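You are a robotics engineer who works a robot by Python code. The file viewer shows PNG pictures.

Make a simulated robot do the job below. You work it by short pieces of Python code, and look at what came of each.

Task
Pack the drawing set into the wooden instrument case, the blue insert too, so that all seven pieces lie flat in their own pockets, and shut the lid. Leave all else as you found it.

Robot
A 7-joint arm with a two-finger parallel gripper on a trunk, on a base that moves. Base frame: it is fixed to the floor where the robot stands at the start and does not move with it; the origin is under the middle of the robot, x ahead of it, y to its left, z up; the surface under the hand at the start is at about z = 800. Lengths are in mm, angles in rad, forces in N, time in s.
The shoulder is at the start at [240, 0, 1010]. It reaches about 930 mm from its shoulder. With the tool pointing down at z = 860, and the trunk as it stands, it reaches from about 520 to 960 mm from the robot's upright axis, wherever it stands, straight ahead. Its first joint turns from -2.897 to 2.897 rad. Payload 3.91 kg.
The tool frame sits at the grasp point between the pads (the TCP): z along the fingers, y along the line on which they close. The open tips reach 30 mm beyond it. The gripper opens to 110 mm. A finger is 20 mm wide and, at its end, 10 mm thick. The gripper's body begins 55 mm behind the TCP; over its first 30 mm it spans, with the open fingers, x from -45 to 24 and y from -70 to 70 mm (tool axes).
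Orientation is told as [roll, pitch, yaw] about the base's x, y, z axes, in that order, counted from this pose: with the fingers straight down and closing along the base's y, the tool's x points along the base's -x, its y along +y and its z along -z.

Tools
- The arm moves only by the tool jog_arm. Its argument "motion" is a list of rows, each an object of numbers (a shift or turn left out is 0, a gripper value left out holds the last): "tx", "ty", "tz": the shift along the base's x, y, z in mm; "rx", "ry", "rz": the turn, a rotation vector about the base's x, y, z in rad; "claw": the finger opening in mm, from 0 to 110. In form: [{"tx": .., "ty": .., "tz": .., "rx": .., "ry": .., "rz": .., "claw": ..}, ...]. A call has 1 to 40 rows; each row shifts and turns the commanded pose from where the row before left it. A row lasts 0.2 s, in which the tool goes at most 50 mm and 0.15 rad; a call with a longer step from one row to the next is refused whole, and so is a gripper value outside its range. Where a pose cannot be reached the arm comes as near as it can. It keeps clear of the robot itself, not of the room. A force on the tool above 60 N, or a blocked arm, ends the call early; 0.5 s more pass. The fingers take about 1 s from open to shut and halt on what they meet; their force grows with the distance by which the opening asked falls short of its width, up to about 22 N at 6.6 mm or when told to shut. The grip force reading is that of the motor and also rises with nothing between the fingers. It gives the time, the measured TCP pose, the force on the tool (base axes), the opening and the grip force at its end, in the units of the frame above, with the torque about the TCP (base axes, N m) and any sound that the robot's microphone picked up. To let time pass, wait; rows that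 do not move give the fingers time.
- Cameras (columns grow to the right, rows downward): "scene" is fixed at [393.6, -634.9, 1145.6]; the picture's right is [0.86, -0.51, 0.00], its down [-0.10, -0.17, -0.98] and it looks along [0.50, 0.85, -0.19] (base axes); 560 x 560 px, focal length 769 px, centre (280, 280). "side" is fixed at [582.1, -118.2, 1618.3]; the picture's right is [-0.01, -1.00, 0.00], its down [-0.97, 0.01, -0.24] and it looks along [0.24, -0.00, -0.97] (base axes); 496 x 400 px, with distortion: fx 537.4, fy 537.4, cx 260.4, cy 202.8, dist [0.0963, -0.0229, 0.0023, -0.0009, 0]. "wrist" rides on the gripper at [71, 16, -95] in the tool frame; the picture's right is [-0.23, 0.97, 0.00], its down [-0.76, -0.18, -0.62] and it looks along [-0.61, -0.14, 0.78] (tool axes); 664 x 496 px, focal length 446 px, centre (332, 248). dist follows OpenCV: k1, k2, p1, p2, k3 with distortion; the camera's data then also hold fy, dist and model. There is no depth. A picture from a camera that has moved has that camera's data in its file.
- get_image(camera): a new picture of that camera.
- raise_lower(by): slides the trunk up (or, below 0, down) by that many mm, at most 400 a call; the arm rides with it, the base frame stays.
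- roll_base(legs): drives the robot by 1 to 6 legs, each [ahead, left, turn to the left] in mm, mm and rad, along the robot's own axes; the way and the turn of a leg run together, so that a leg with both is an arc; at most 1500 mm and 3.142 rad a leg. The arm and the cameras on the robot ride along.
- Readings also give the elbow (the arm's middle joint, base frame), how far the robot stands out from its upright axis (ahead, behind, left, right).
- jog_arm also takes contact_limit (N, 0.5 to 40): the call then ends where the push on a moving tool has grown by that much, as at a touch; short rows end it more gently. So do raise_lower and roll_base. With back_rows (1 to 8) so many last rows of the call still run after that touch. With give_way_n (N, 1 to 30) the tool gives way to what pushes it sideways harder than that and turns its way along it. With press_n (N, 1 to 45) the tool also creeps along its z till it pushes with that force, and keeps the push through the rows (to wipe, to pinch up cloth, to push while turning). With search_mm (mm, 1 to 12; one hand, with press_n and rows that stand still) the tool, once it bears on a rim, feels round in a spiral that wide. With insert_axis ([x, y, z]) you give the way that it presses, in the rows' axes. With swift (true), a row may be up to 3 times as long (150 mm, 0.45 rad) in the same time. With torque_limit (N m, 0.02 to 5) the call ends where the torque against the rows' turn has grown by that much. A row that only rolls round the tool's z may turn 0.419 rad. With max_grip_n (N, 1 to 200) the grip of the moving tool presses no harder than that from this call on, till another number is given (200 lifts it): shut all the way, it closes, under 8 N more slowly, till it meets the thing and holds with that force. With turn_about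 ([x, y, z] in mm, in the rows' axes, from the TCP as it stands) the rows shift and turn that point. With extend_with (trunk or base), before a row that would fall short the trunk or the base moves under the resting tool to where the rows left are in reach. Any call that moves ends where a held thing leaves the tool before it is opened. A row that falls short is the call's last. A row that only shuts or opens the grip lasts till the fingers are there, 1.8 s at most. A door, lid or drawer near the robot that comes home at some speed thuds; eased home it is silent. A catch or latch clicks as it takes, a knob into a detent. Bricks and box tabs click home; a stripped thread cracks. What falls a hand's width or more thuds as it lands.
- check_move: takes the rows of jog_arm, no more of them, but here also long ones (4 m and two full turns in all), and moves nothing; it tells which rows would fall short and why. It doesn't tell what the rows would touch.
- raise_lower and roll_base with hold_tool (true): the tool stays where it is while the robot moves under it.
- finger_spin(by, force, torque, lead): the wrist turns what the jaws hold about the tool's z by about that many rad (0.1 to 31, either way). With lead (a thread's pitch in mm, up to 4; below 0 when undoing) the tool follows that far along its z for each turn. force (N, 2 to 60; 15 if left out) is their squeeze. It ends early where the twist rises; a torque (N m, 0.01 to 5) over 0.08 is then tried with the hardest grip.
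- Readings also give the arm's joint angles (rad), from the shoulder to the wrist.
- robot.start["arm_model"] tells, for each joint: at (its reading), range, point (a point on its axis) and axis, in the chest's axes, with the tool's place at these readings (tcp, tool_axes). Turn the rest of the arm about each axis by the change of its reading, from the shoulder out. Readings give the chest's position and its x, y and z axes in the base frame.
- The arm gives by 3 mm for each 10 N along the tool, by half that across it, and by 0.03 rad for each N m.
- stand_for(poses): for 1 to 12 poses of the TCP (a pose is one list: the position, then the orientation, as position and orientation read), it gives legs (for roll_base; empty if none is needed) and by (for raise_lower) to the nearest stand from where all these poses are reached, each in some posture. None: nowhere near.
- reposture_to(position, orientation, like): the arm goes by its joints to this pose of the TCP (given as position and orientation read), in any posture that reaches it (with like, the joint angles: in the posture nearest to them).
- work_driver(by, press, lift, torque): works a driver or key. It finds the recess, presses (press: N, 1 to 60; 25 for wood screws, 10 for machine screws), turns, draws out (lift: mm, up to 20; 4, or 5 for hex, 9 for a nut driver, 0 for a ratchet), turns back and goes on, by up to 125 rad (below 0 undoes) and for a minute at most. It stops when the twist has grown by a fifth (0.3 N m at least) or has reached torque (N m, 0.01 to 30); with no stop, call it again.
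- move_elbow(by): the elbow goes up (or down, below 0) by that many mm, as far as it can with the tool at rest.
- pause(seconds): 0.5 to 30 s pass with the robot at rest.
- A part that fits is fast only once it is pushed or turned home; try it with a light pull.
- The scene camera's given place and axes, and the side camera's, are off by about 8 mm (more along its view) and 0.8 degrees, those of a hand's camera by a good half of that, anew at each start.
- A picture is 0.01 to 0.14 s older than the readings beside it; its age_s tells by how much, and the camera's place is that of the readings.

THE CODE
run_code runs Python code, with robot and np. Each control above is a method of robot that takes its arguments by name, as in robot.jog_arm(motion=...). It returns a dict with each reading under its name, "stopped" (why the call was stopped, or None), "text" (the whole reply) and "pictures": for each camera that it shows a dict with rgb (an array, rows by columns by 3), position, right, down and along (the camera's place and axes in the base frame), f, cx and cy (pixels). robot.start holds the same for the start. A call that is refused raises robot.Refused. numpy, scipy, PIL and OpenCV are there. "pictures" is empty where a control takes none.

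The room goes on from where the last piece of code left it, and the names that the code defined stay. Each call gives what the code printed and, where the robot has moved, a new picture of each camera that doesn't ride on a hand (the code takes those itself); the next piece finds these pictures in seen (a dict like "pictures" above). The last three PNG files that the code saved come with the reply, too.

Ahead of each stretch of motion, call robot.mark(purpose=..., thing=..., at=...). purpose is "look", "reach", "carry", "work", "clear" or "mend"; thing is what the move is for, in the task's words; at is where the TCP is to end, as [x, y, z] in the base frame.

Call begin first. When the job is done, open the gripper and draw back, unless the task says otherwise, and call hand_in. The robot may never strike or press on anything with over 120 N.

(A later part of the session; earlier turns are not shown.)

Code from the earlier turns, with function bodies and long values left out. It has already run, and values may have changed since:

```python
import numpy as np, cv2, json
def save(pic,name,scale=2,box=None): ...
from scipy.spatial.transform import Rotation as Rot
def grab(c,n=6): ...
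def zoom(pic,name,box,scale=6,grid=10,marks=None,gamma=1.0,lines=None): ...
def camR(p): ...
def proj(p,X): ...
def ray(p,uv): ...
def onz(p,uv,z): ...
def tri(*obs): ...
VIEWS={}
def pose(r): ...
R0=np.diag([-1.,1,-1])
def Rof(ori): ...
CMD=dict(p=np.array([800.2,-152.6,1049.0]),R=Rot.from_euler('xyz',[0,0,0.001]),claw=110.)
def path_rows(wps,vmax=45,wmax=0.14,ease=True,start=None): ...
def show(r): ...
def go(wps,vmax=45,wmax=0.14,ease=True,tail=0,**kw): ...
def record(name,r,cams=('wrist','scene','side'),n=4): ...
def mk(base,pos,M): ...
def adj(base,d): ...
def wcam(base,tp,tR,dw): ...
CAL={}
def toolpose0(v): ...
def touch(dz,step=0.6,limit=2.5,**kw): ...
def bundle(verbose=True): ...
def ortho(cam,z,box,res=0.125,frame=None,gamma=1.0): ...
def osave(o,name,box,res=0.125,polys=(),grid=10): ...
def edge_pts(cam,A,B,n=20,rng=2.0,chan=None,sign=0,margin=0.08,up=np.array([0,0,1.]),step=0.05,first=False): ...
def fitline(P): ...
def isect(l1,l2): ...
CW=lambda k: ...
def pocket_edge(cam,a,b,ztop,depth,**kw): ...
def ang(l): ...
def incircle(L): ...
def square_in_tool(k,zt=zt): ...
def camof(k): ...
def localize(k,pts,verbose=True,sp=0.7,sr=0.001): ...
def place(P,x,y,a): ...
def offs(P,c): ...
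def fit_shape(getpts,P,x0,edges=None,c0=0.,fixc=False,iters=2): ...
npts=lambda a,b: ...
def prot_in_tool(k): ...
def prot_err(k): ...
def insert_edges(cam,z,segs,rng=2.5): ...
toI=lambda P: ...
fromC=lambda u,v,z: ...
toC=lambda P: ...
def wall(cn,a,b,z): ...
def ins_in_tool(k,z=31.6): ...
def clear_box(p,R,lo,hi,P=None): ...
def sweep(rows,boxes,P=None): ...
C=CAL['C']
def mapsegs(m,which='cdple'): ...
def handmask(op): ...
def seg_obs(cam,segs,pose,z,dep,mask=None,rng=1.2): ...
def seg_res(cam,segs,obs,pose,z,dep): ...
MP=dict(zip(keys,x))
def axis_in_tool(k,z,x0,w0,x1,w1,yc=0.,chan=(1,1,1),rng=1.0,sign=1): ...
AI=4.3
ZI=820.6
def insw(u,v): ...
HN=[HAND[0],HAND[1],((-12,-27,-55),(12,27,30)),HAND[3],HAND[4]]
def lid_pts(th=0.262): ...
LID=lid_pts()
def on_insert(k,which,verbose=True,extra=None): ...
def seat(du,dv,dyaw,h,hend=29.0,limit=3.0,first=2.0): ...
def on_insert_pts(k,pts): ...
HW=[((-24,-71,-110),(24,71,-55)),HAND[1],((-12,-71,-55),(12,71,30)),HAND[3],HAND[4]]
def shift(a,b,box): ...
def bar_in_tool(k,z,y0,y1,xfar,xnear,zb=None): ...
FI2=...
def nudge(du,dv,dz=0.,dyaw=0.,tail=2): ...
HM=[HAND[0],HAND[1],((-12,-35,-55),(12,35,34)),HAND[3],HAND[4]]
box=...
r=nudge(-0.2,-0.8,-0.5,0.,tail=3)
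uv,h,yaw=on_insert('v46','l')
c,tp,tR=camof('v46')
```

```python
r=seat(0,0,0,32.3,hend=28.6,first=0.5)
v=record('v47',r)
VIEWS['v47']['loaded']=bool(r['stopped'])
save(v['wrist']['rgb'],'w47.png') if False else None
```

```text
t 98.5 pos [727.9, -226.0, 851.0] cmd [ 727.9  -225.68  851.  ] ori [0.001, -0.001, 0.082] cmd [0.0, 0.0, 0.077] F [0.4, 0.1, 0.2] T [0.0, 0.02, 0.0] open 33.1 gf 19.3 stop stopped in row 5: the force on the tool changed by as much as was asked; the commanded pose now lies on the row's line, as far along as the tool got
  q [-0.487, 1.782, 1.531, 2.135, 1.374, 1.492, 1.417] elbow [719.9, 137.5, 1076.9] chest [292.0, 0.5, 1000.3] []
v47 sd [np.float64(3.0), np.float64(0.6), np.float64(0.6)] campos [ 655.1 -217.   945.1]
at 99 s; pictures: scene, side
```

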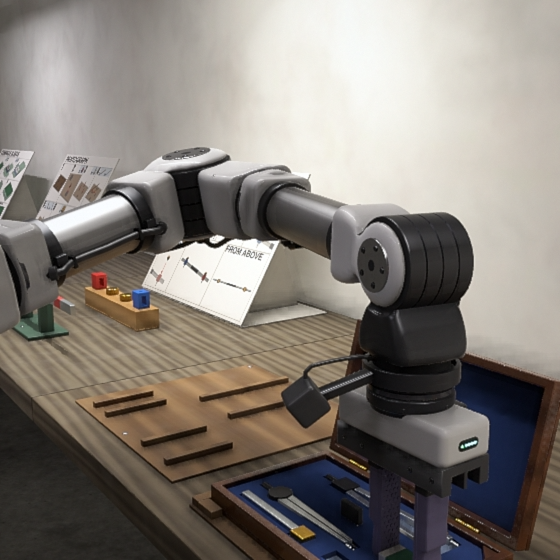

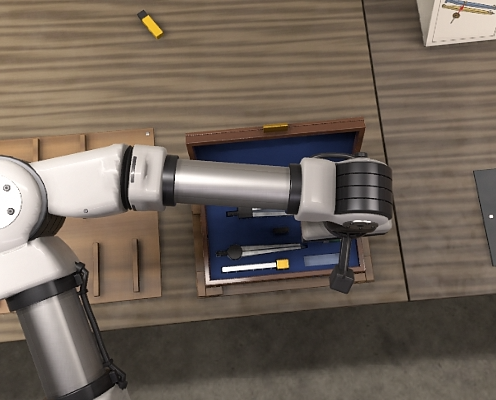

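```python
save(VIEWS['v47']['wrist'],'w47.png',scale=1.5)
try:
    on_insert('v47','l')
except Exception as e: print(e)
print(HN,HM,HW)
```

```text
v47 tcp [ 727.64 -226.53  850.63] insert seen at [ 728.76 -148.57    4.28  821.31] sd [0.13 0.08 0.1  0.21] n 48 med 0.05 
   => u,v [ -6.93 -77.66] h 29.32 yaw 0.4
[((-24, -57, -110), (24, 57, -55)), ((-45, -20, -110), (0, 20, -55)), ((-12, -27, -55), (12, 27, 30)), ((55, -10, -145), (115, 40, -88)), ((-48, -48, -250), (48, 48, -110))] [((-24, -57, -110), (24, 57, -55)), ((-45, -20, -110), (0, 20, -55)), ((-12, -35, -55), (12, 35, 34)), ((55, -10, -145), (115, 40, -88)), ((-48, -48, -250), (48, 48, -110))] [((-24, -71, -110), (24, 71, -55)), ((-45, -20, -110), (0, 20, -55)), ((-12, -71, -55), (12, 71, 30)), ((55, -10, -145), (115, 40, -88)), ((-48, -48, -250), (48, 48, -110))]
at 99 s; pictures: w47.png
```

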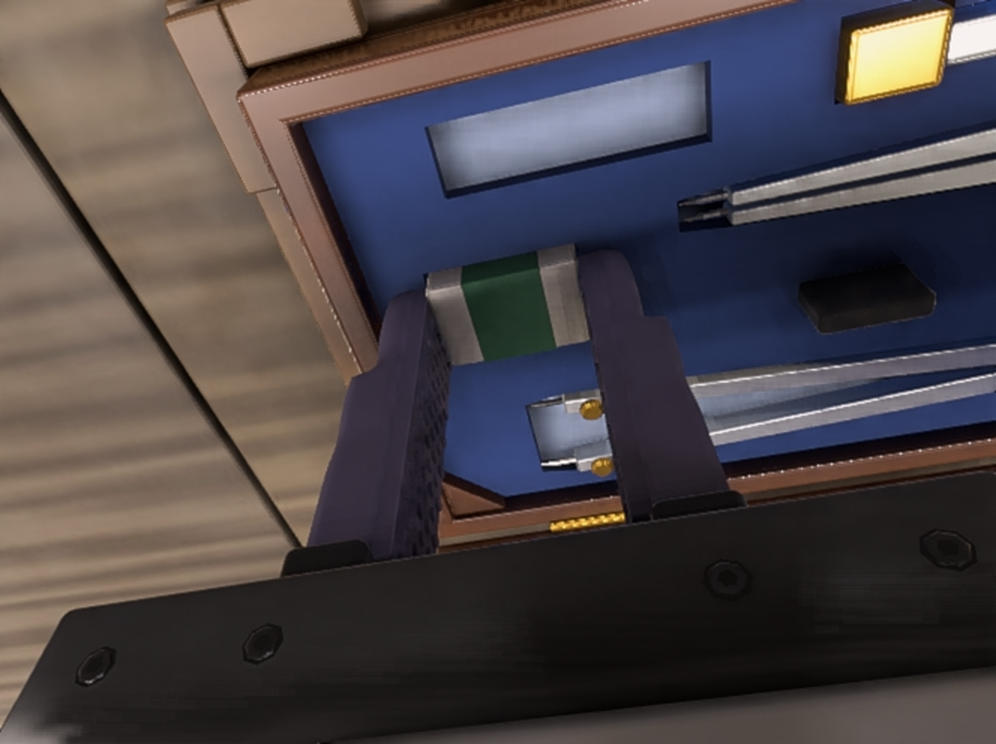

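```python
print(LID.shape, LID.min(0), LID.max(0))
st=dict(p=np.array([727.9,-225.7,895.]),R=CMD['R'],claw=37.5)
wps=[((745,-215,985),20,50),((790,-180,1030),40,66),((880,-110,1030),70,66),((1010,-5,950),110,66),((1092,59.5,872),128,66)]
rows,end=path_rows(wps,start=st)
pre=[dict(tz=44.)]
print(len(rows), sweep(pre+rows,HW))
print(robot.check_move(motion=pre+rows+[dict(tz=-38.)])['text'])
```

```text
(5956, 3) [ 790.86 -259.29  821.58] [861.63 -21.92 969.45]
18 [57, 64, 65, 55, 36, 35, 37, 31, 31, 31, 32, 22, 21, 38, 64, 90, 119, 147, 174]
every row is in reach
at 99 s; pictures: scene, side
```

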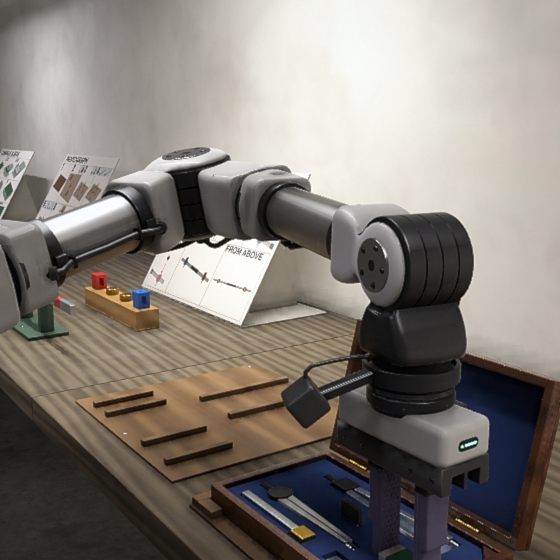

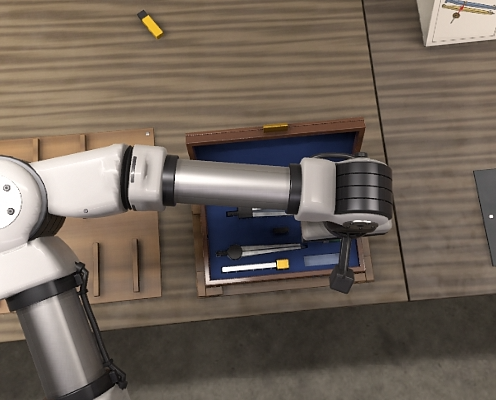

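```python
robot.mark(purpose='clear',thing='eraser',at=[727.9,-225.7,895])
r=robot.jog_arm(motion=[dict(claw=37.5),dict(tz=0.),dict(tz=4.),dict(tz=15.),dict(tz=25.)])
CMD['claw']=37.5; CMD['p']=CMD['p']+[0,0,44.]
show(r)
v=record('v48',r)
save(v['wrist'],'w48.png',scale=1.5)
```

```text
t 100.3 pos [728.9, -227.1, 895.3] cmd [ 727.9  -225.68  895.  ] ori [-0.001, -0.002, 0.078] cmd [0.0, 0.0, 0.077] F [0.3, 0.2, -0.2] T [-0.02, -0.01, -0.03] open 37.3 gf 0.0 stop None
  q [-0.492, 1.831, 1.438, 2.103, 1.283, 1.55, 1.44] elbow [711.9, 135.2, 1100.8] chest [292.1, 0.5, 1000.3] []
v48 sd [np.float64(2.4), np.float64(0.6), np.float64(0.6)] campos [ 656.4 -217.4  989. ]
at 100 s; pictures: scene, side, w48.png
```

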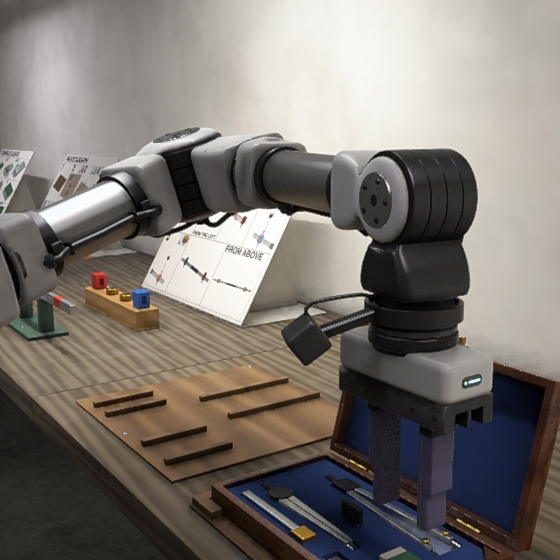

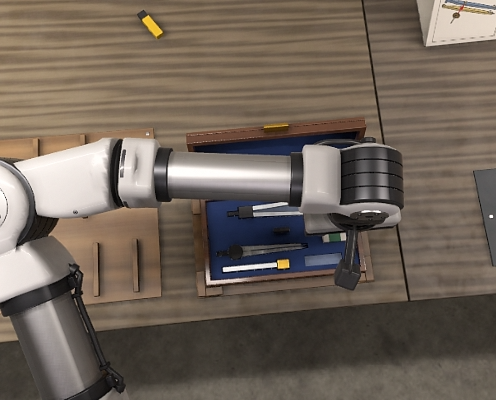

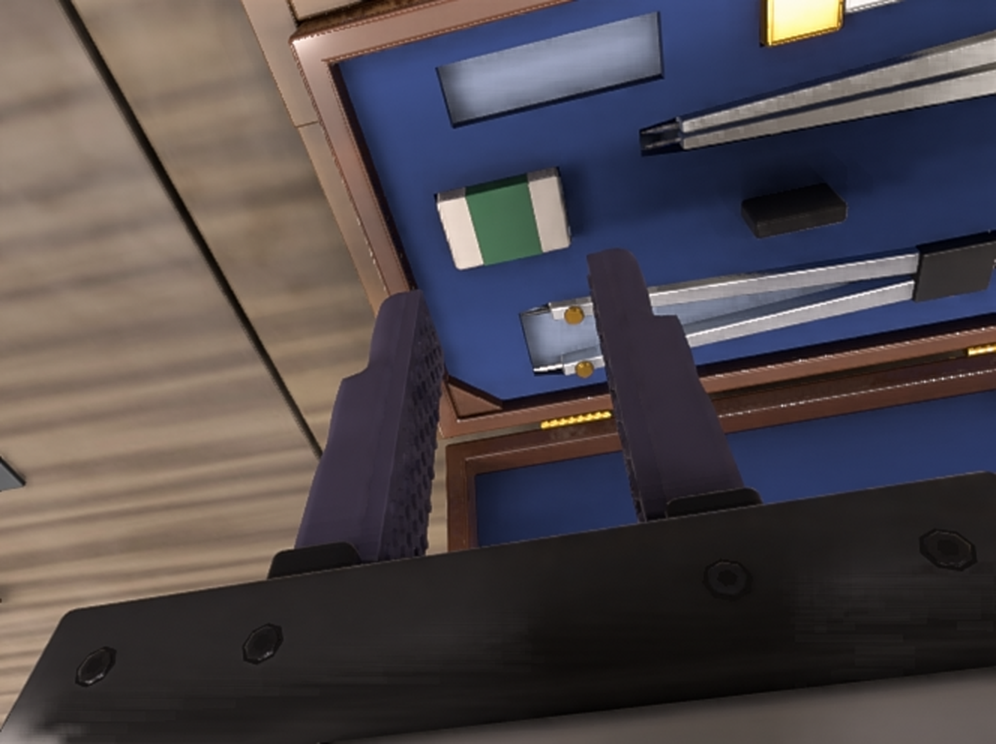

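```python
zoom(VIEWS['v48']['wrist'],'z1.png',(270,95,400,195),scale=8,gamma=0.7)
cD=dict(C['D'],rgb=VIEWS['v48']['side']['rgb'])
zoom(cD,'z2.png',(125,2,175,47),scale=18,grid=5)
```

```text
at 100 s; pictures: z1.png, z2.png
```

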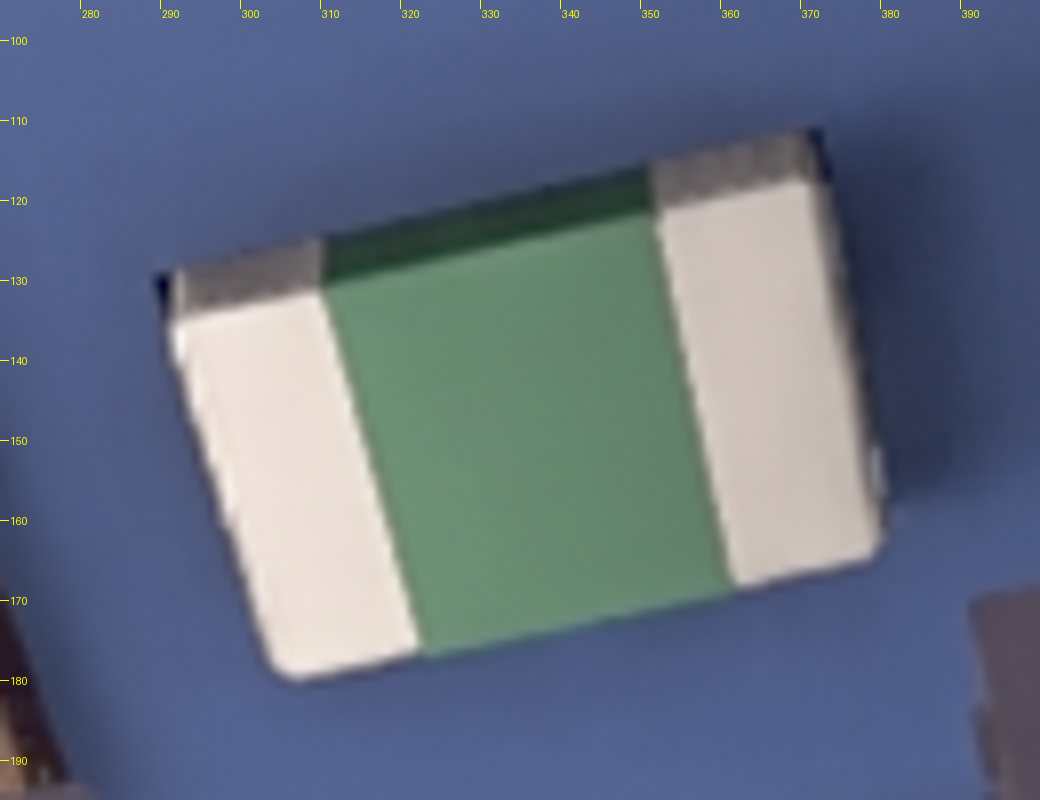

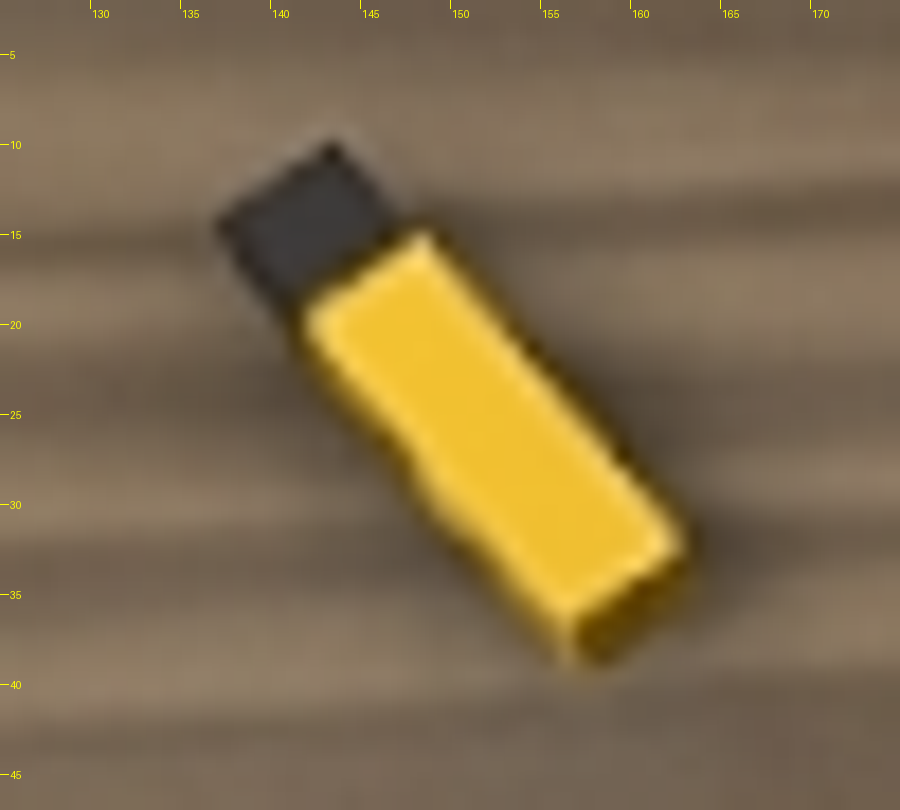

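```python
wps=[((745,-215,985),20,50),((790,-180,1032),40,66),((885,-108,1034),70,66),((1010,-5,955),110,66),((1092,59.5,866),128,66)]
rows,end=path_rows(wps)
sw=sweep(rows,HW); print(sw)
ck=robot.check_move(motion=rows)['text']; print(ck)
if min(sw)>15 and 'every row' in ck:
    robot.mark(purpose='reach',thing='lead box',at=[1092,59.5,833.6])
    r=go(wps,tail=1)
    v=record('v49',r)
    save(v['wrist'],'w49.png',scale=1.5)
```

```text
[64, 65, 55, 37, 35, 38, 33, 34, 34, 35, 27, 27, 43, 68, 94, 122, 148, 175]
every row is in reach
t 104.4 pos [1091.9, 60.6, 865.0] cmd [1092.    59.5  866. ] ori [0.001, -0.002, 2.233] cmd [0.0, 0.0, 2.234] F [-0.6, -0.3, 0.1] T [0.01, 0.01, -0.01] open 66.0 gf 0.1 stop None
  q [-0.389, 1.709, 1.717, 0.616, 1.372, 1.602, 0.693] elbow [734.8, 102.5, 1055.6] chest [291.2, 0.2, 1009.3] []
v49 sd [np.float64(2.8), np.float64(0.6), np.float64(0.6)] campos [1122.1   -6.5  960.3]
at 104 s; pictures: scene, side, w49.png
```

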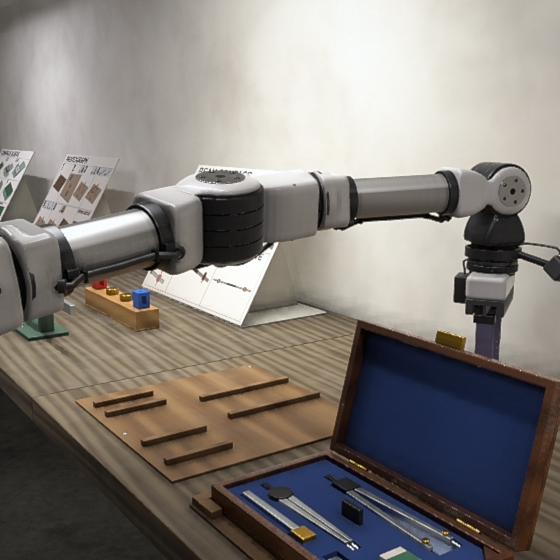

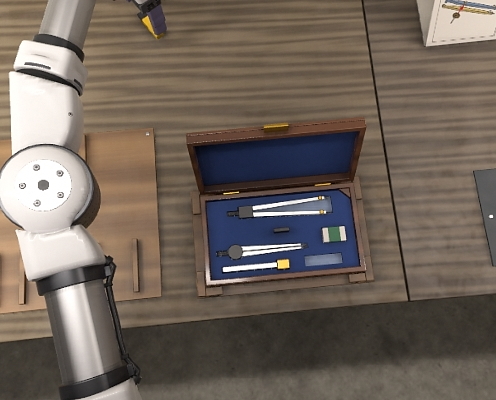

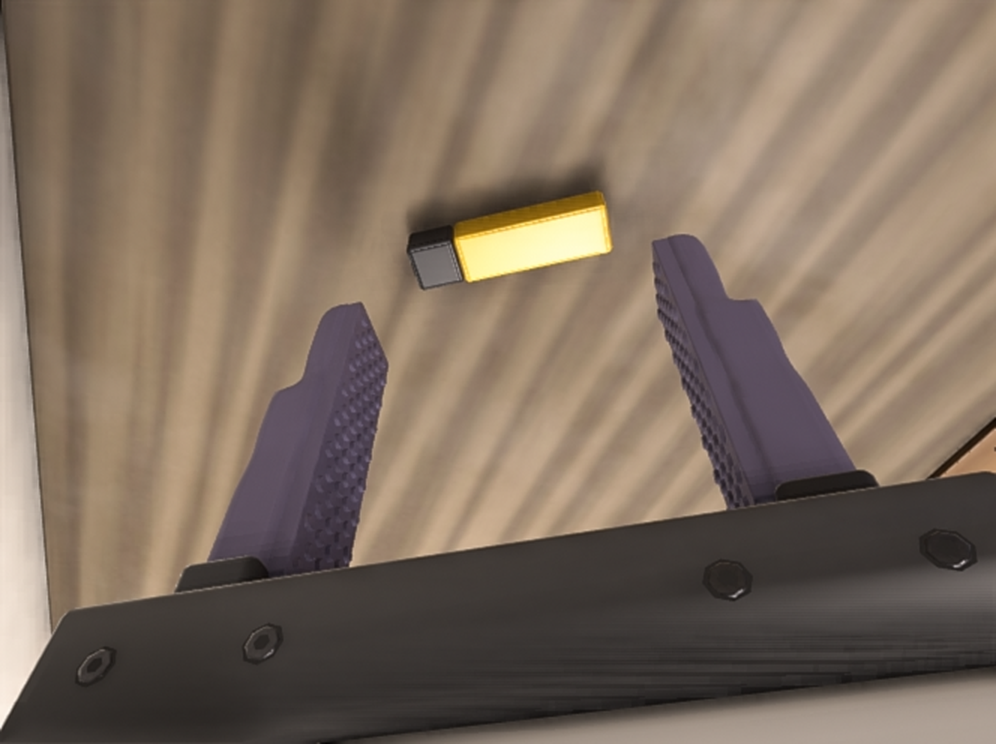

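```python
zoom(VIEWS['v49']['wrist'],'z1.png',(262,115,422,205),scale=7,gamma=1.0)
cam,tp,tR=camof('v49'); print(tp, cam['position'])
yaw=Rot.from_matrix(tR@R0).as_euler('xyz',degrees=True); print(yaw)
FL=(np.array([1092,59.5,0.]),Rot.from_euler('z',128,degrees=True).as_matrix())
box=(-25,25,-40,40)
o=ortho(cam,808.5,box,0.08,FL); osave(o,'o1.png',box,0.08,grid=5)
```

```text
[1091.59   59.81  865.46] [1131.59  -16.73  969.97]
[  0.13  -0.08 127.89]
at 104 s; pictures: z1.png, o1.png
```

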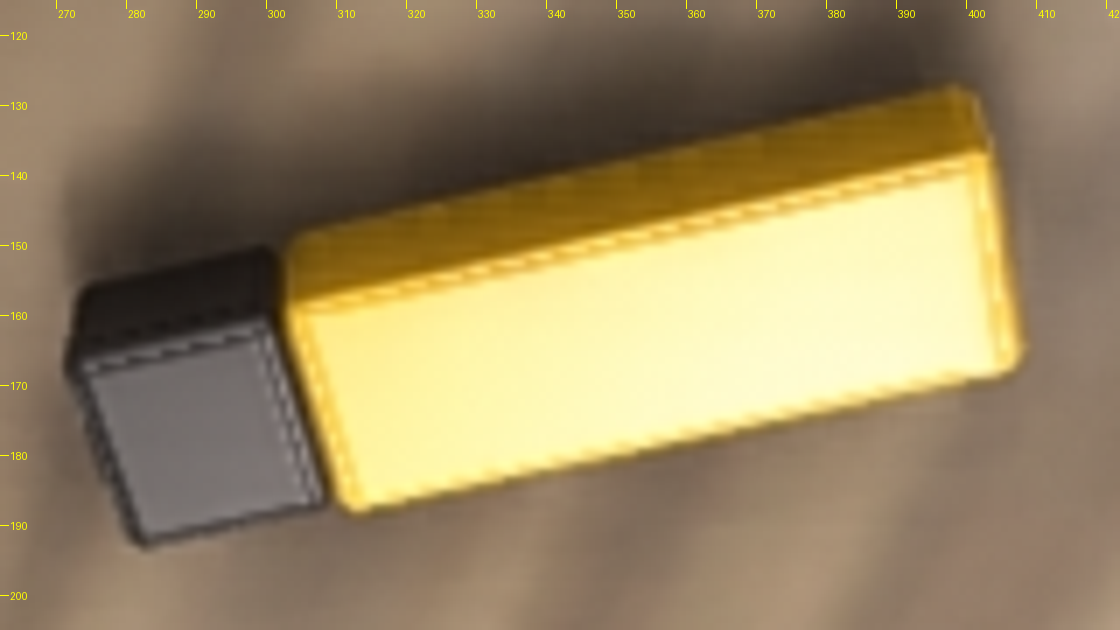

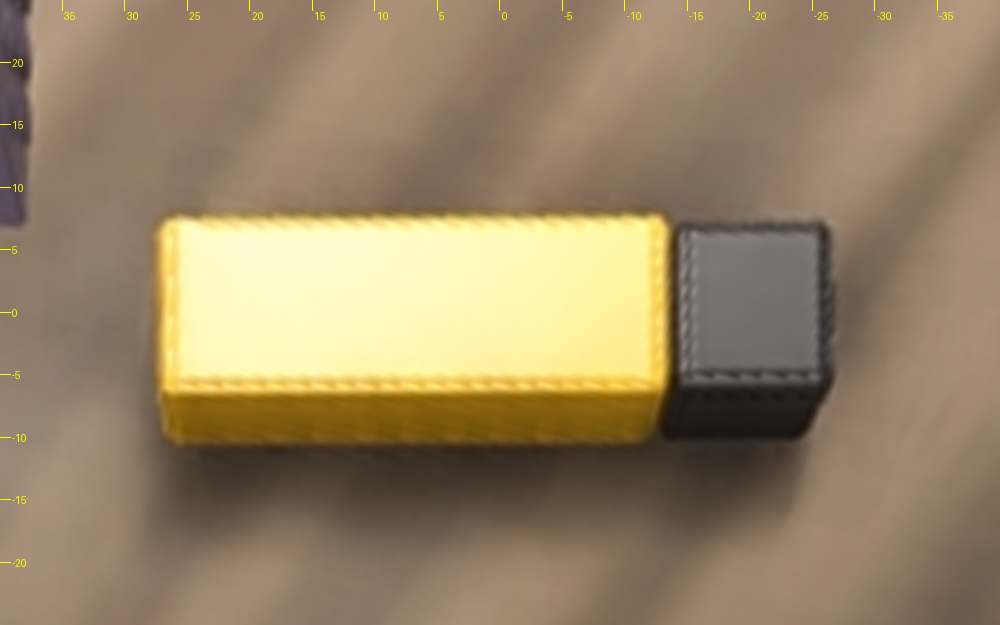

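```python
W=lambda x,y,z: FL[0]+FL[1]@np.array([x,y,z])
L1=fitline(edge_pts(cam,W(7.2,-11,809.5),W(7.2,25,809.5),n=40,rng=1.5))
L2=fitline(edge_pts(cam,W(-7.0,-11,800.3),W(-7.0,25,800.3),n=40,rng=1.2))
L3=fitline(edge_pts(cam,W(-6.8,-11,809.3),W(-6.8,25,809.3),n=40,rng=1.0))
for L in (L1,L2,L3):
    print(FL[1].T@(np.r_[L[0],0]-FL[0]), np.degrees(np.arctan2(L[1][1],L[1][0]))%360-90, L[2:])
```

```text
[6.95 7.   0.  ] 128.24226844798764 (np.float64(0.02722279914289307), np.int64(40))
[-6.76  7.    0.  ] 128.10640421290594 (np.float64(0.02229670346161321), np.int64(40))
[-6.8  7.   0. ] 128.28143178910676 (np.float64(0.020877249795111828), np.int64(40))
at 104 s; pictures: none, as the robot has not moved
```

```python
tgt=W(0.1,0.4,834.4); print(tgt)
r=go([((tgt[0]+0.3,tgt[1]-0.2,834.4),128.3,62)],vmax=20,tail=1)
v=record('v50',r)
cam,tp,tR=camof('v50'); print(tp, Rot.from_matrix(tR@R0).as_euler('xyz',degrees=True))
save(v['wrist'],'w50.png',scale=1.5)
bar_in_tool('v50',tp[2]-809.5,-10,24,-7,7)
```

```text
[1091.62   59.33  834.4 ]
t 105.4 pos [1092.3, 59.4, 832.9] cmd [1091.92   59.13  834.4 ] ori [0.002, -0.004, 2.241] cmd [0.0, 0.0, 2.239] F [0.6, -0.6, 0.8] T [0.03, -0.03, -0.01] open 62.2 gf 0.1 stop None
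  q [-0.4, 1.667, 1.73, 0.646, 1.388, 1.557, 0.665] elbow [735.9, 107.7, 1040.2] chest [291.3, 0.1, 1009.3] []
v50 sd [np.float64(1.6), np.float64(0.6), np.float64(0.6)] campos [1124.1   -7.3  928.3]
[1092.22   58.99  833.58] [  0.05  -0.13 128.32]
v50 far x -7.49 90.06 0.03 near x 6.32 90.08 0.02
at 105 s; pictures: scene, side, w50.png
```

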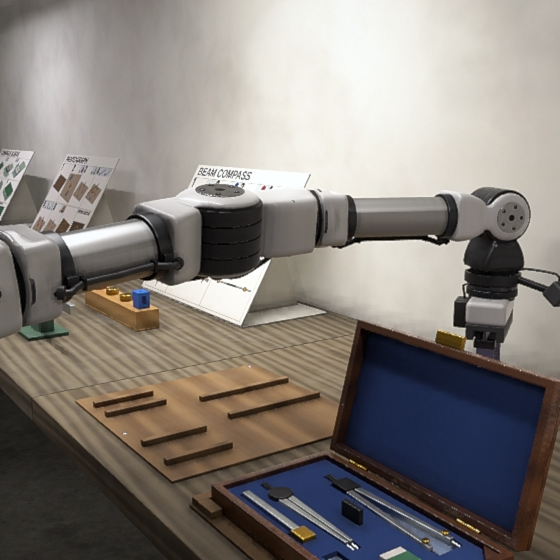

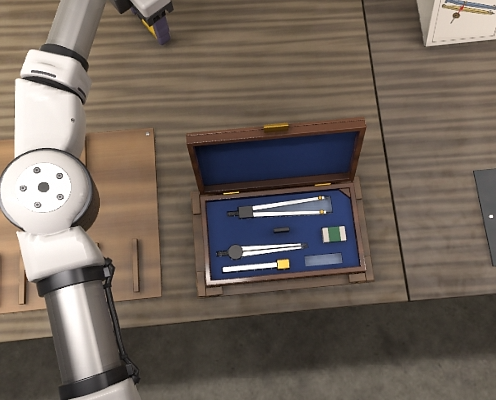

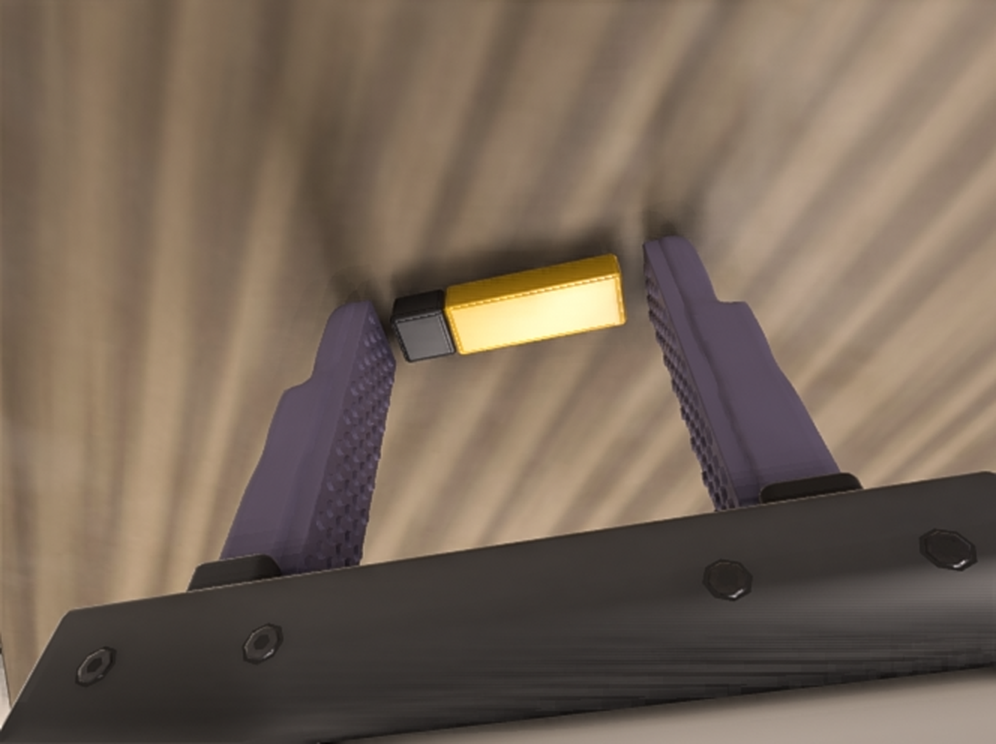

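```python
r=robot.jog_arm(motion=[dict(claw=44.),dict(tz=0.),dict(tz=0.)])
CMD['claw']=44.; show(r)
v=record('v51',r)
cam,tp,tR=camof('v51'); print(tp, Rot.from_matrix(tR@R0).as_euler('xyz',degrees=True))
zoom(v['wrist'],'z1.png',(230,140,470,270),scale=4.5)
bar_in_tool('v51',tp[2]-809.5,-10,22,-7.5,6.3)
```

```text
t 106.6 pos [1092.3, 59.4, 832.8] cmd [1091.92   59.13  834.4 ] ori [0.002, -0.004, 2.241] cmd [0.0, 0.0, 2.239] F [-0.4, -0.2, 0.2] T [0.02, 0.02, -0.03] open 53.3 gf 20.0 stop None
  q [-0.4, 1.667, 1.73, 0.646, 1.388, 1.555, 0.667] elbow [735.9, 107.7, 1040.2] chest [291.3, 0.1, 1009.3] []
v51 sd [np.float64(4.5), np.float64(0.6), np.float64(0.6)] campos [1124.1   -7.4  928.2]
[1092.22   58.96  833.52] [  0.05  -0.13 128.32]
v51 far x -8.08 90.11 0.03 near x 5.76 90.14 0.03
at 107 s; pictures: scene, side, z1.png
```

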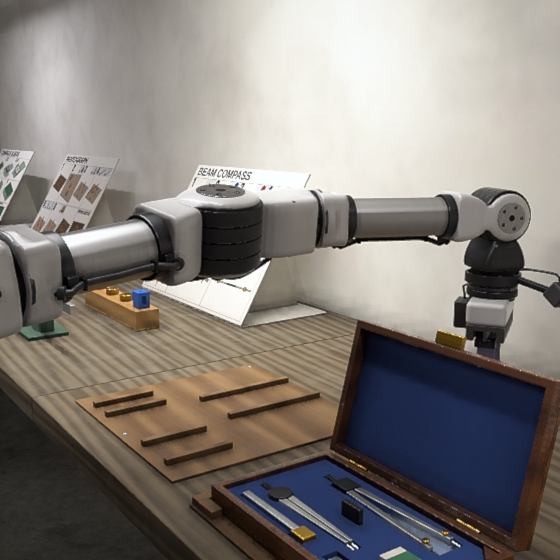

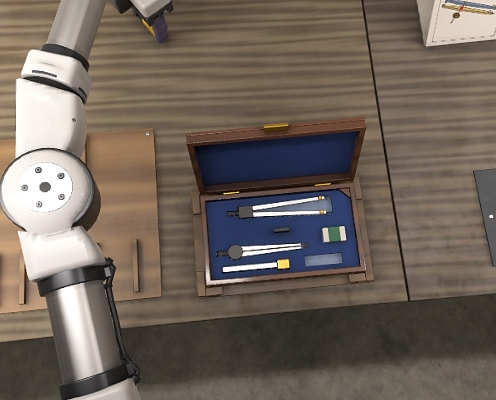

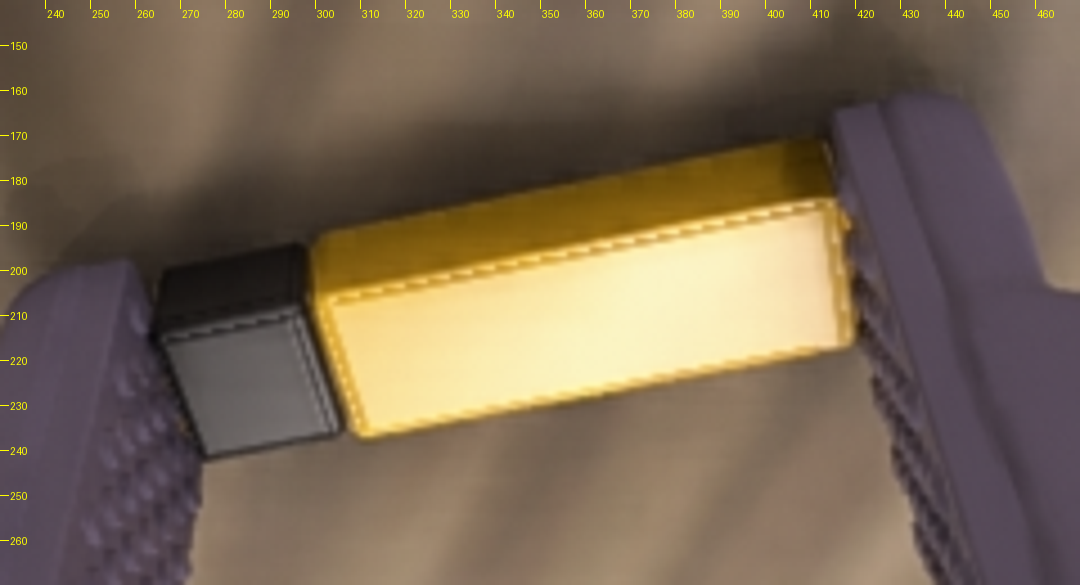

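```python
HB=[((-24,-62,-110),(24,62,-55)),((-45,-20,-110),(0,20,-55)),((-12,-45,-55),(12,45,35)),((55,-10,-145),(115,40,-88)),((-48,-48,-250),(48,48,-110))]
pt=np.array(insw(-42.9,-57.95))[:2]; print(pt)
A=[((1088,57,862),129,None),((1020,5,960),145,None),((890,-95,1036),165,None),((790,-160,1036),178,None),((715,-200,990),184.3,None),((pt[0],pt[1],915),184.3,None),((pt[0],pt[1],860),184.3,None)]
B=[((1085,59,862),129,None),((1000,60,885),145,None),((880,75,890),165,None),((760,65,892),180,None),((690,10,892),184.3,None),((682,-100,890),184.3,None),((pt[0],pt[1]+15,885),184.3,None),((pt[0],pt[1],860),184.3,None)]
for wps in (A,B):
    rows,end=path_rows(wps)
    print(len(rows),sweep(rows,HB)); print(robot.check_move(motion=rows+[dict(tz=-10.)])['text'])
```

```text
[ 690.92 -209.3 ]
17 [191, 168, 147, 137, 115, 85, 56, 37, 32, 32, 32, 46, 73, 91, 64, 36, 32]
every row is in reach
17 [190, 157, 120, 86, 57, 42, 30, 28, 30, 34, 27, 30, 34, 37, 37, 34, 32]
every row is in reach
at 107 s; pictures: scene, side
```

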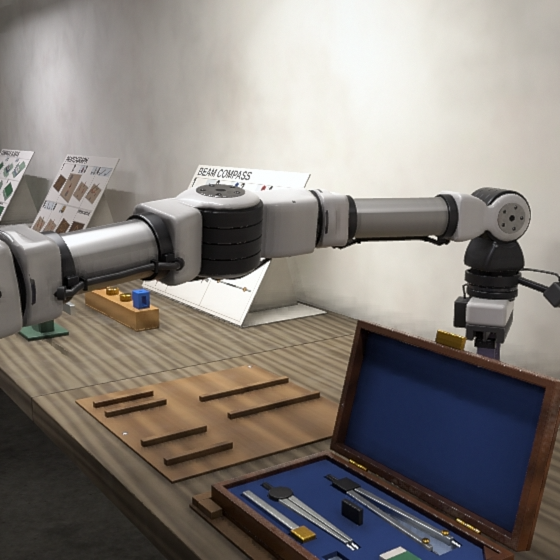

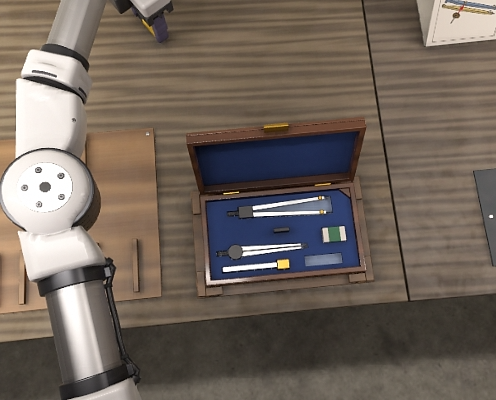

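```python
A[-1]=((pt[0],pt[1],863),184.3,None)
robot.mark(purpose='carry',thing='lead box',at=[float(pt[0]),float(pt[1]),850.6])
r=go(A,tail=2)
v=record('v52',r)
save(v['wrist'],'w52.png',scale=1.5)
bar_in_tool('v52',24.0,-10,22,-8.0,5.8)
```

```text
t 110.5 pos [689.7, -209.8, 864.6] cmd [ 690.92 -209.3   863.  ] ori [-0.004, -0.002, -3.065] cmd [0.0, 0.0, -3.067] F [-0.4, 1.0, -0.2] T [0.01, 0.01, 0.01] open 53.3 gf 19.9 stop None
  q [-0.539, 1.831, 1.51, 2.26, 1.328, 1.457, -1.787] elbow [708.7, 148.3, 1103.9] chest [291.9, 0.5, 1008.6] []
v52 sd [np.float64(3.4), np.float64(0.6), np.float64(0.6)] campos [ 760.1 -221.9  958.8]
v52 far x -7.57 89.96 0.04 near x 5.19 91.34 0.53
at 111 s; pictures: scene, side, w52.png
```

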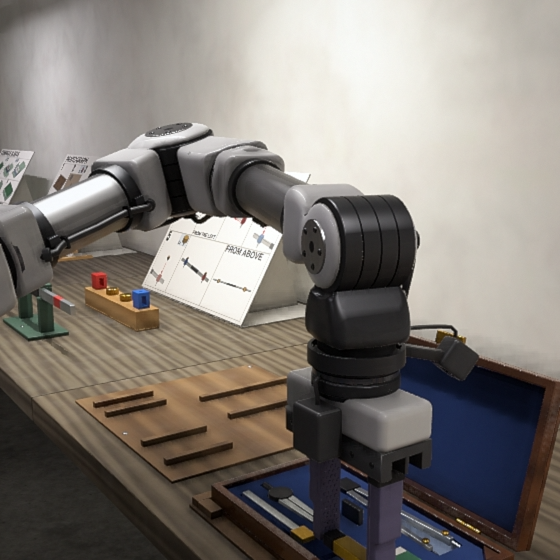

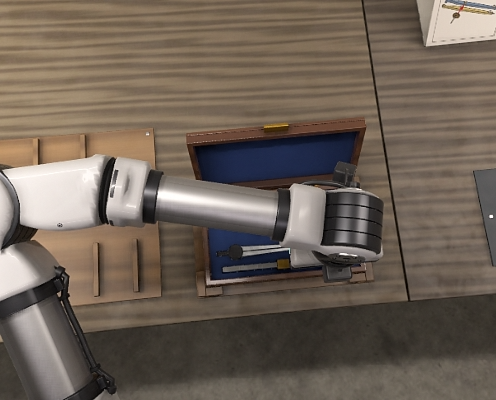

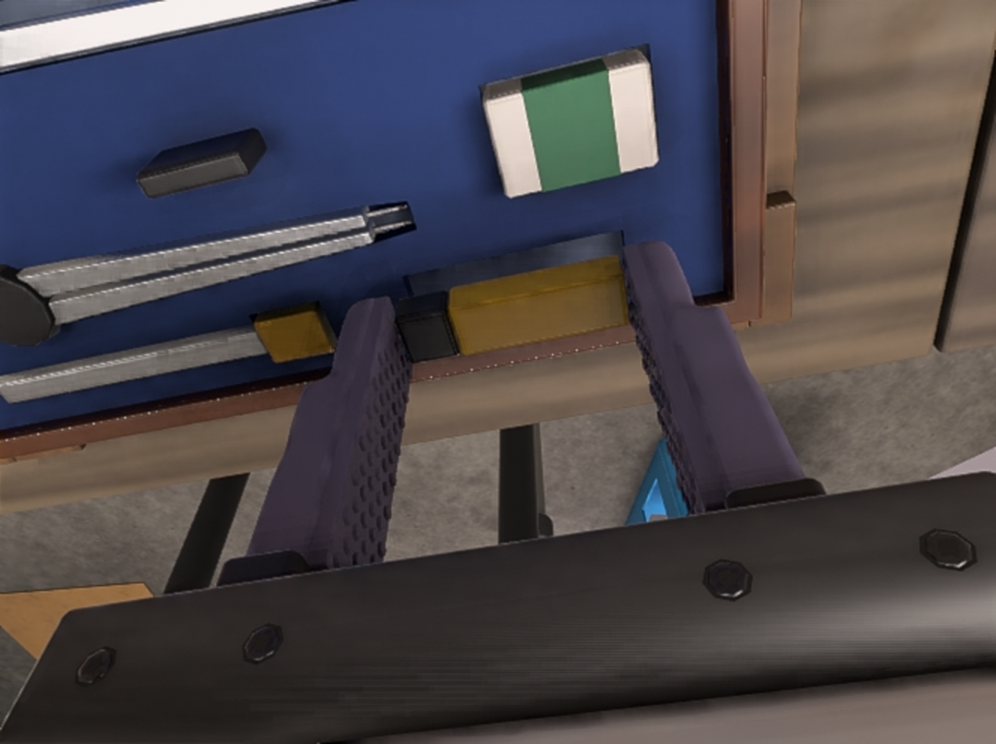

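```python
zoom(VIEWS['v52']['wrist'],'z1.png',(245,135,445,265),scale=5.5,gamma=0.6)
cam,tp,tR=camof('v52'); print(tp, Rot.from_matrix(tR@R0).as_euler('xyz',degrees=True))
box=(-65,10,-115,-15)
o=ortho(cam,0.0 if abs(FI2[0][2])>100 else ZI,box,0.1,FI2,gamma=0.6); osave(o,'o1.png',box,0.1,grid=5)
print(FI2); print({k:(v if np.ndim(v)==0 else np.round(v,2).tolist()) for k,v in MP.items()})
zoom(VIEWS['v52']['wrist'],'z2.png',(380,270,500,370),scale=6,gamma=0.8)
```

```text
[ 689.55 -210.03  863.83] [  -0.16   -0.03 -175.73]
(array([ 729.35, -148.3 ,    0.  ]), array([[ 1.  , -0.07,  0.  ],
       [ 0.07,  1.  ,  0.  ],
       [ 0.  ,  0.  ,  1.  ]]))
{'cu': np.float64(37.99143866784623), 'c0': np.float64(79.57075405882797), 'cw0': np.float64(4.20120774383066), 'c1': np.float64(62.546462269792464), 'cw1': np.float64(9.829131423627723), 'cw2': np.float64(9.399429448943547), 'cw3': np.float64(14.379922587797761), 'du': np.float64(-21.004495196137835), 'd0': np.float64(99.46809623422455), 'dw0': np.float64(4.175033440825967), 'dw1': np.float64(8.511262529016431), 'dw2': np.float64(4.853617142492249), 'd3': np.float64(-37.7603426988371), 'dw3': np.float64(3.800001185938505), 'pu': np.float64(-46.014447438133054), 'p0': np.float64(93.5122311209076), 'pw0': np.float64(4.792438072131323), 'p1': np.float64(12.400000966704694), 'pw1': np.float64(7.765562866910321), 'p2': np.float64(-6.784912884717601), 'lu': np.float64(-44.06358081576237), 'lw': np.float64(7.779030540169241), 'l0': np.float64(-30.32655121512246), 'l1': np.float64(-85.5558828609792), 'eu': np.float64(-8.005130078058531), 'ew': np.float64(11.718654865225904), 'e0': np.float64(-60.29895387376208), 'e1': np.float64(-95.60322932816938), 'c4': np.float64(-80.47747340754901), 'dep': np.float64(3.9757774737437837)}
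at 111 s; pictures: z1.png, o1.png, z2.png
```

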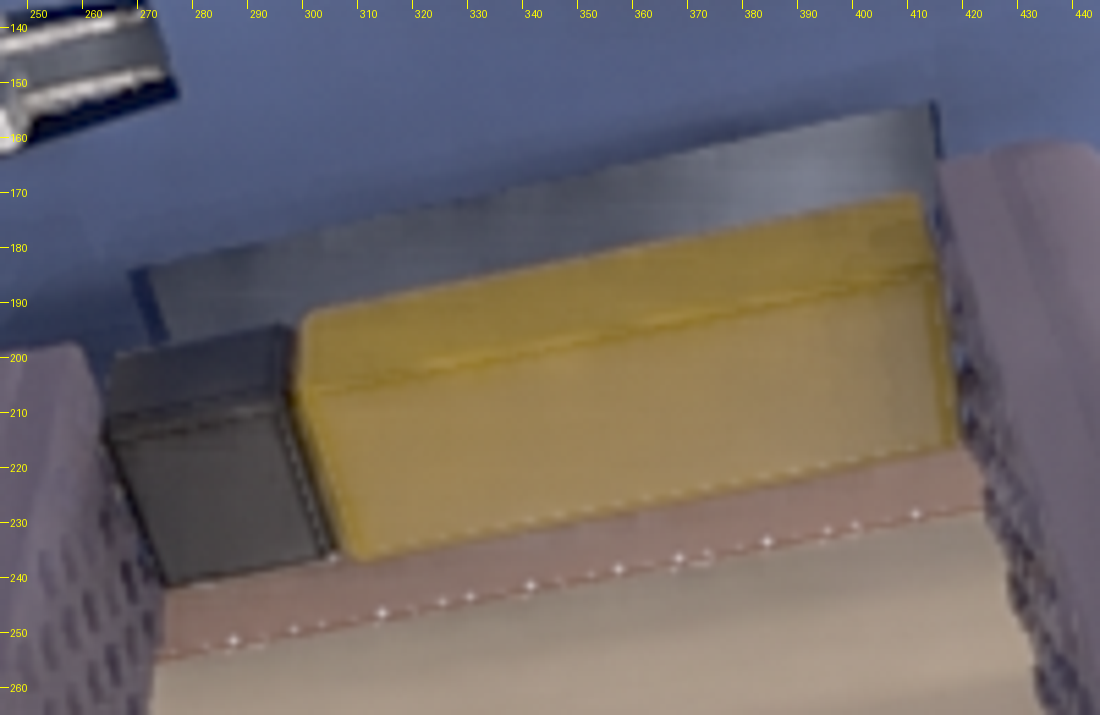

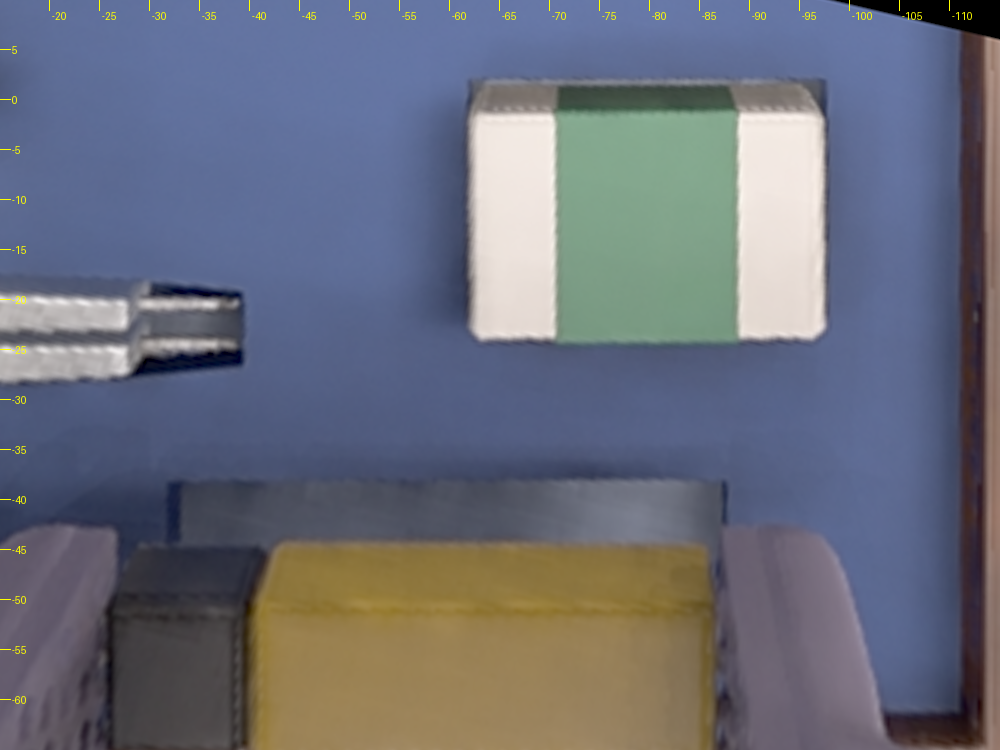

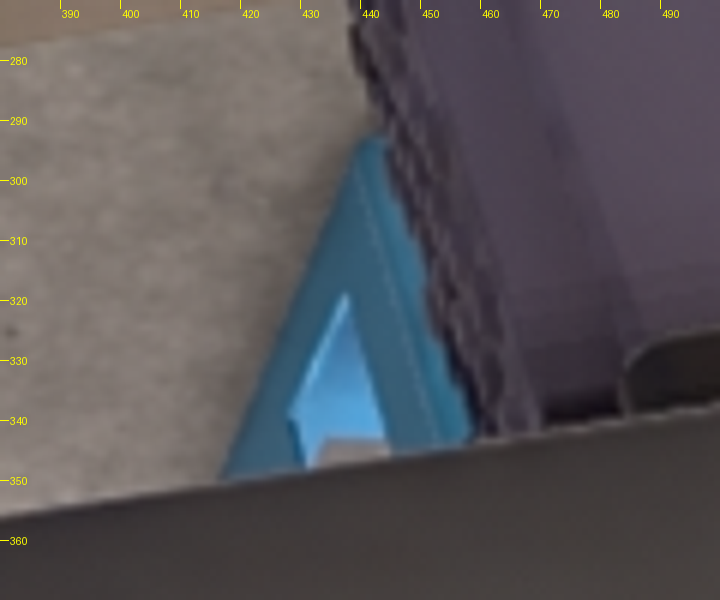

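```python
zoom(VIEWS['v52']['wrist'],'z1.png',(255,15,445,165),scale=6,gamma=0.6)
CAL['TP'].pop('v52',None)
cam,tp,tR=camof('v52')
Wp=lambda u,v,z=ZI: FI2[0]+FI2[1]@np.array([u,v,z])
uvof=lambda P:(FI2[1].T@(np.r_[P[0],P[1],0]-FI2[0]))[:2]
E1=fitline(edge_pts(cam,Wp(-38.1,-34),Wp(-38.1,-86),n=40,rng=1.2))
print('pocket near edge',uvof(E1[0]),np.degrees(np.arctan2(E1[1][1],E1[1][0]))%180-90-AI,E1[2:])
obs=[((-36.28,-30.33),(-38.15,-31.85)),((-36.28,-85.56),(-38.1,-87.75)),((3.71,-60.3),(2.05,-62.0)),((3.71,-95.6),(2.1,-97.8)),((-17.2,-37.76),(-19.1,-39.35)),((-24.8,-37.76),(-26.3,-39.45))]
pts=[(q,proj(cam,Wp(*s))) for q,s in obs]
print([np.round(p[1],1) for p in pts])
uv,h,yw=on_insert_pts('v52',pts)
cw=CW('v52')
for z in (33.0,33.5,34.0):
    Bn=fitline(edge_pts(cw,[6.0,-10,z],[6.0,22,z],n=40,rng=1.5,margin=0.02))
    print('bottom near edge',z,Bn[0],ang(Bn),Bn[2:])
for z in (24.,24.5):
    Bf=fitline(edge_pts(cw,[-7.6,-10,z],[-7.6,22,z],n=40,rng=1.5,margin=0.02)); print('top far',z,Bf[0],ang(Bf),Bf[2:])
Ft=(np.zeros(3),np.eye(3))
box=(-15,15,-35,35)
o=ortho(cw,24.3,box,0.07,None,gamma=0.6); osave(o,'o1.png',box,0.07,grid=5)
o=ortho(cw,33.3,box,0.07,None,gamma=0.6); osave(o,'o2.png',box,0.07,grid=5)
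```

```text
pocket near edge [-38.04 -61.61] 0.041865833118802875 (np.float64(0.057112143494707265), np.int64(31))
[array([268.2, 184.2]), array([415.4, 153.2]), array([319.3,  57. ]), array([433.4,  28.6]), array([271.5, 133.9]), array([278. , 152.1])]
Traceback (most recent call last):
  File "code28", line 10, in localize
    s=least_squares(res,np.zeros(6),loss='soft_l1',x_scale='jac'); tp,tR=f(s.x)
  File "code28", line 9, in res
    def res(d): return np.r_[((proj(wcam(W,*f(d),CAL['dw']),Xs)-uv)/0.5).ravel(),d[:3]/sp,d[3:]/sr]
                                    ~~~~^^^^^^^^^^^^^^^^^^^
  File "code11", line 43, in wcam
    return mk(base,tp+tR@(WC_p+dw[:3]),M@tR.T)
  File "code11", line 35, in mk
    p={k:base[k] for k in ('f','cx','cy','dist','rgb') if k in base}; p.update(position=pos,right=M[0],down=M[1],along=M[2]); return p
                                                          ^^^^^^^^^
TypeError: argument of type 'function' is not iterable
at 111 s; pictures: z1.png
```

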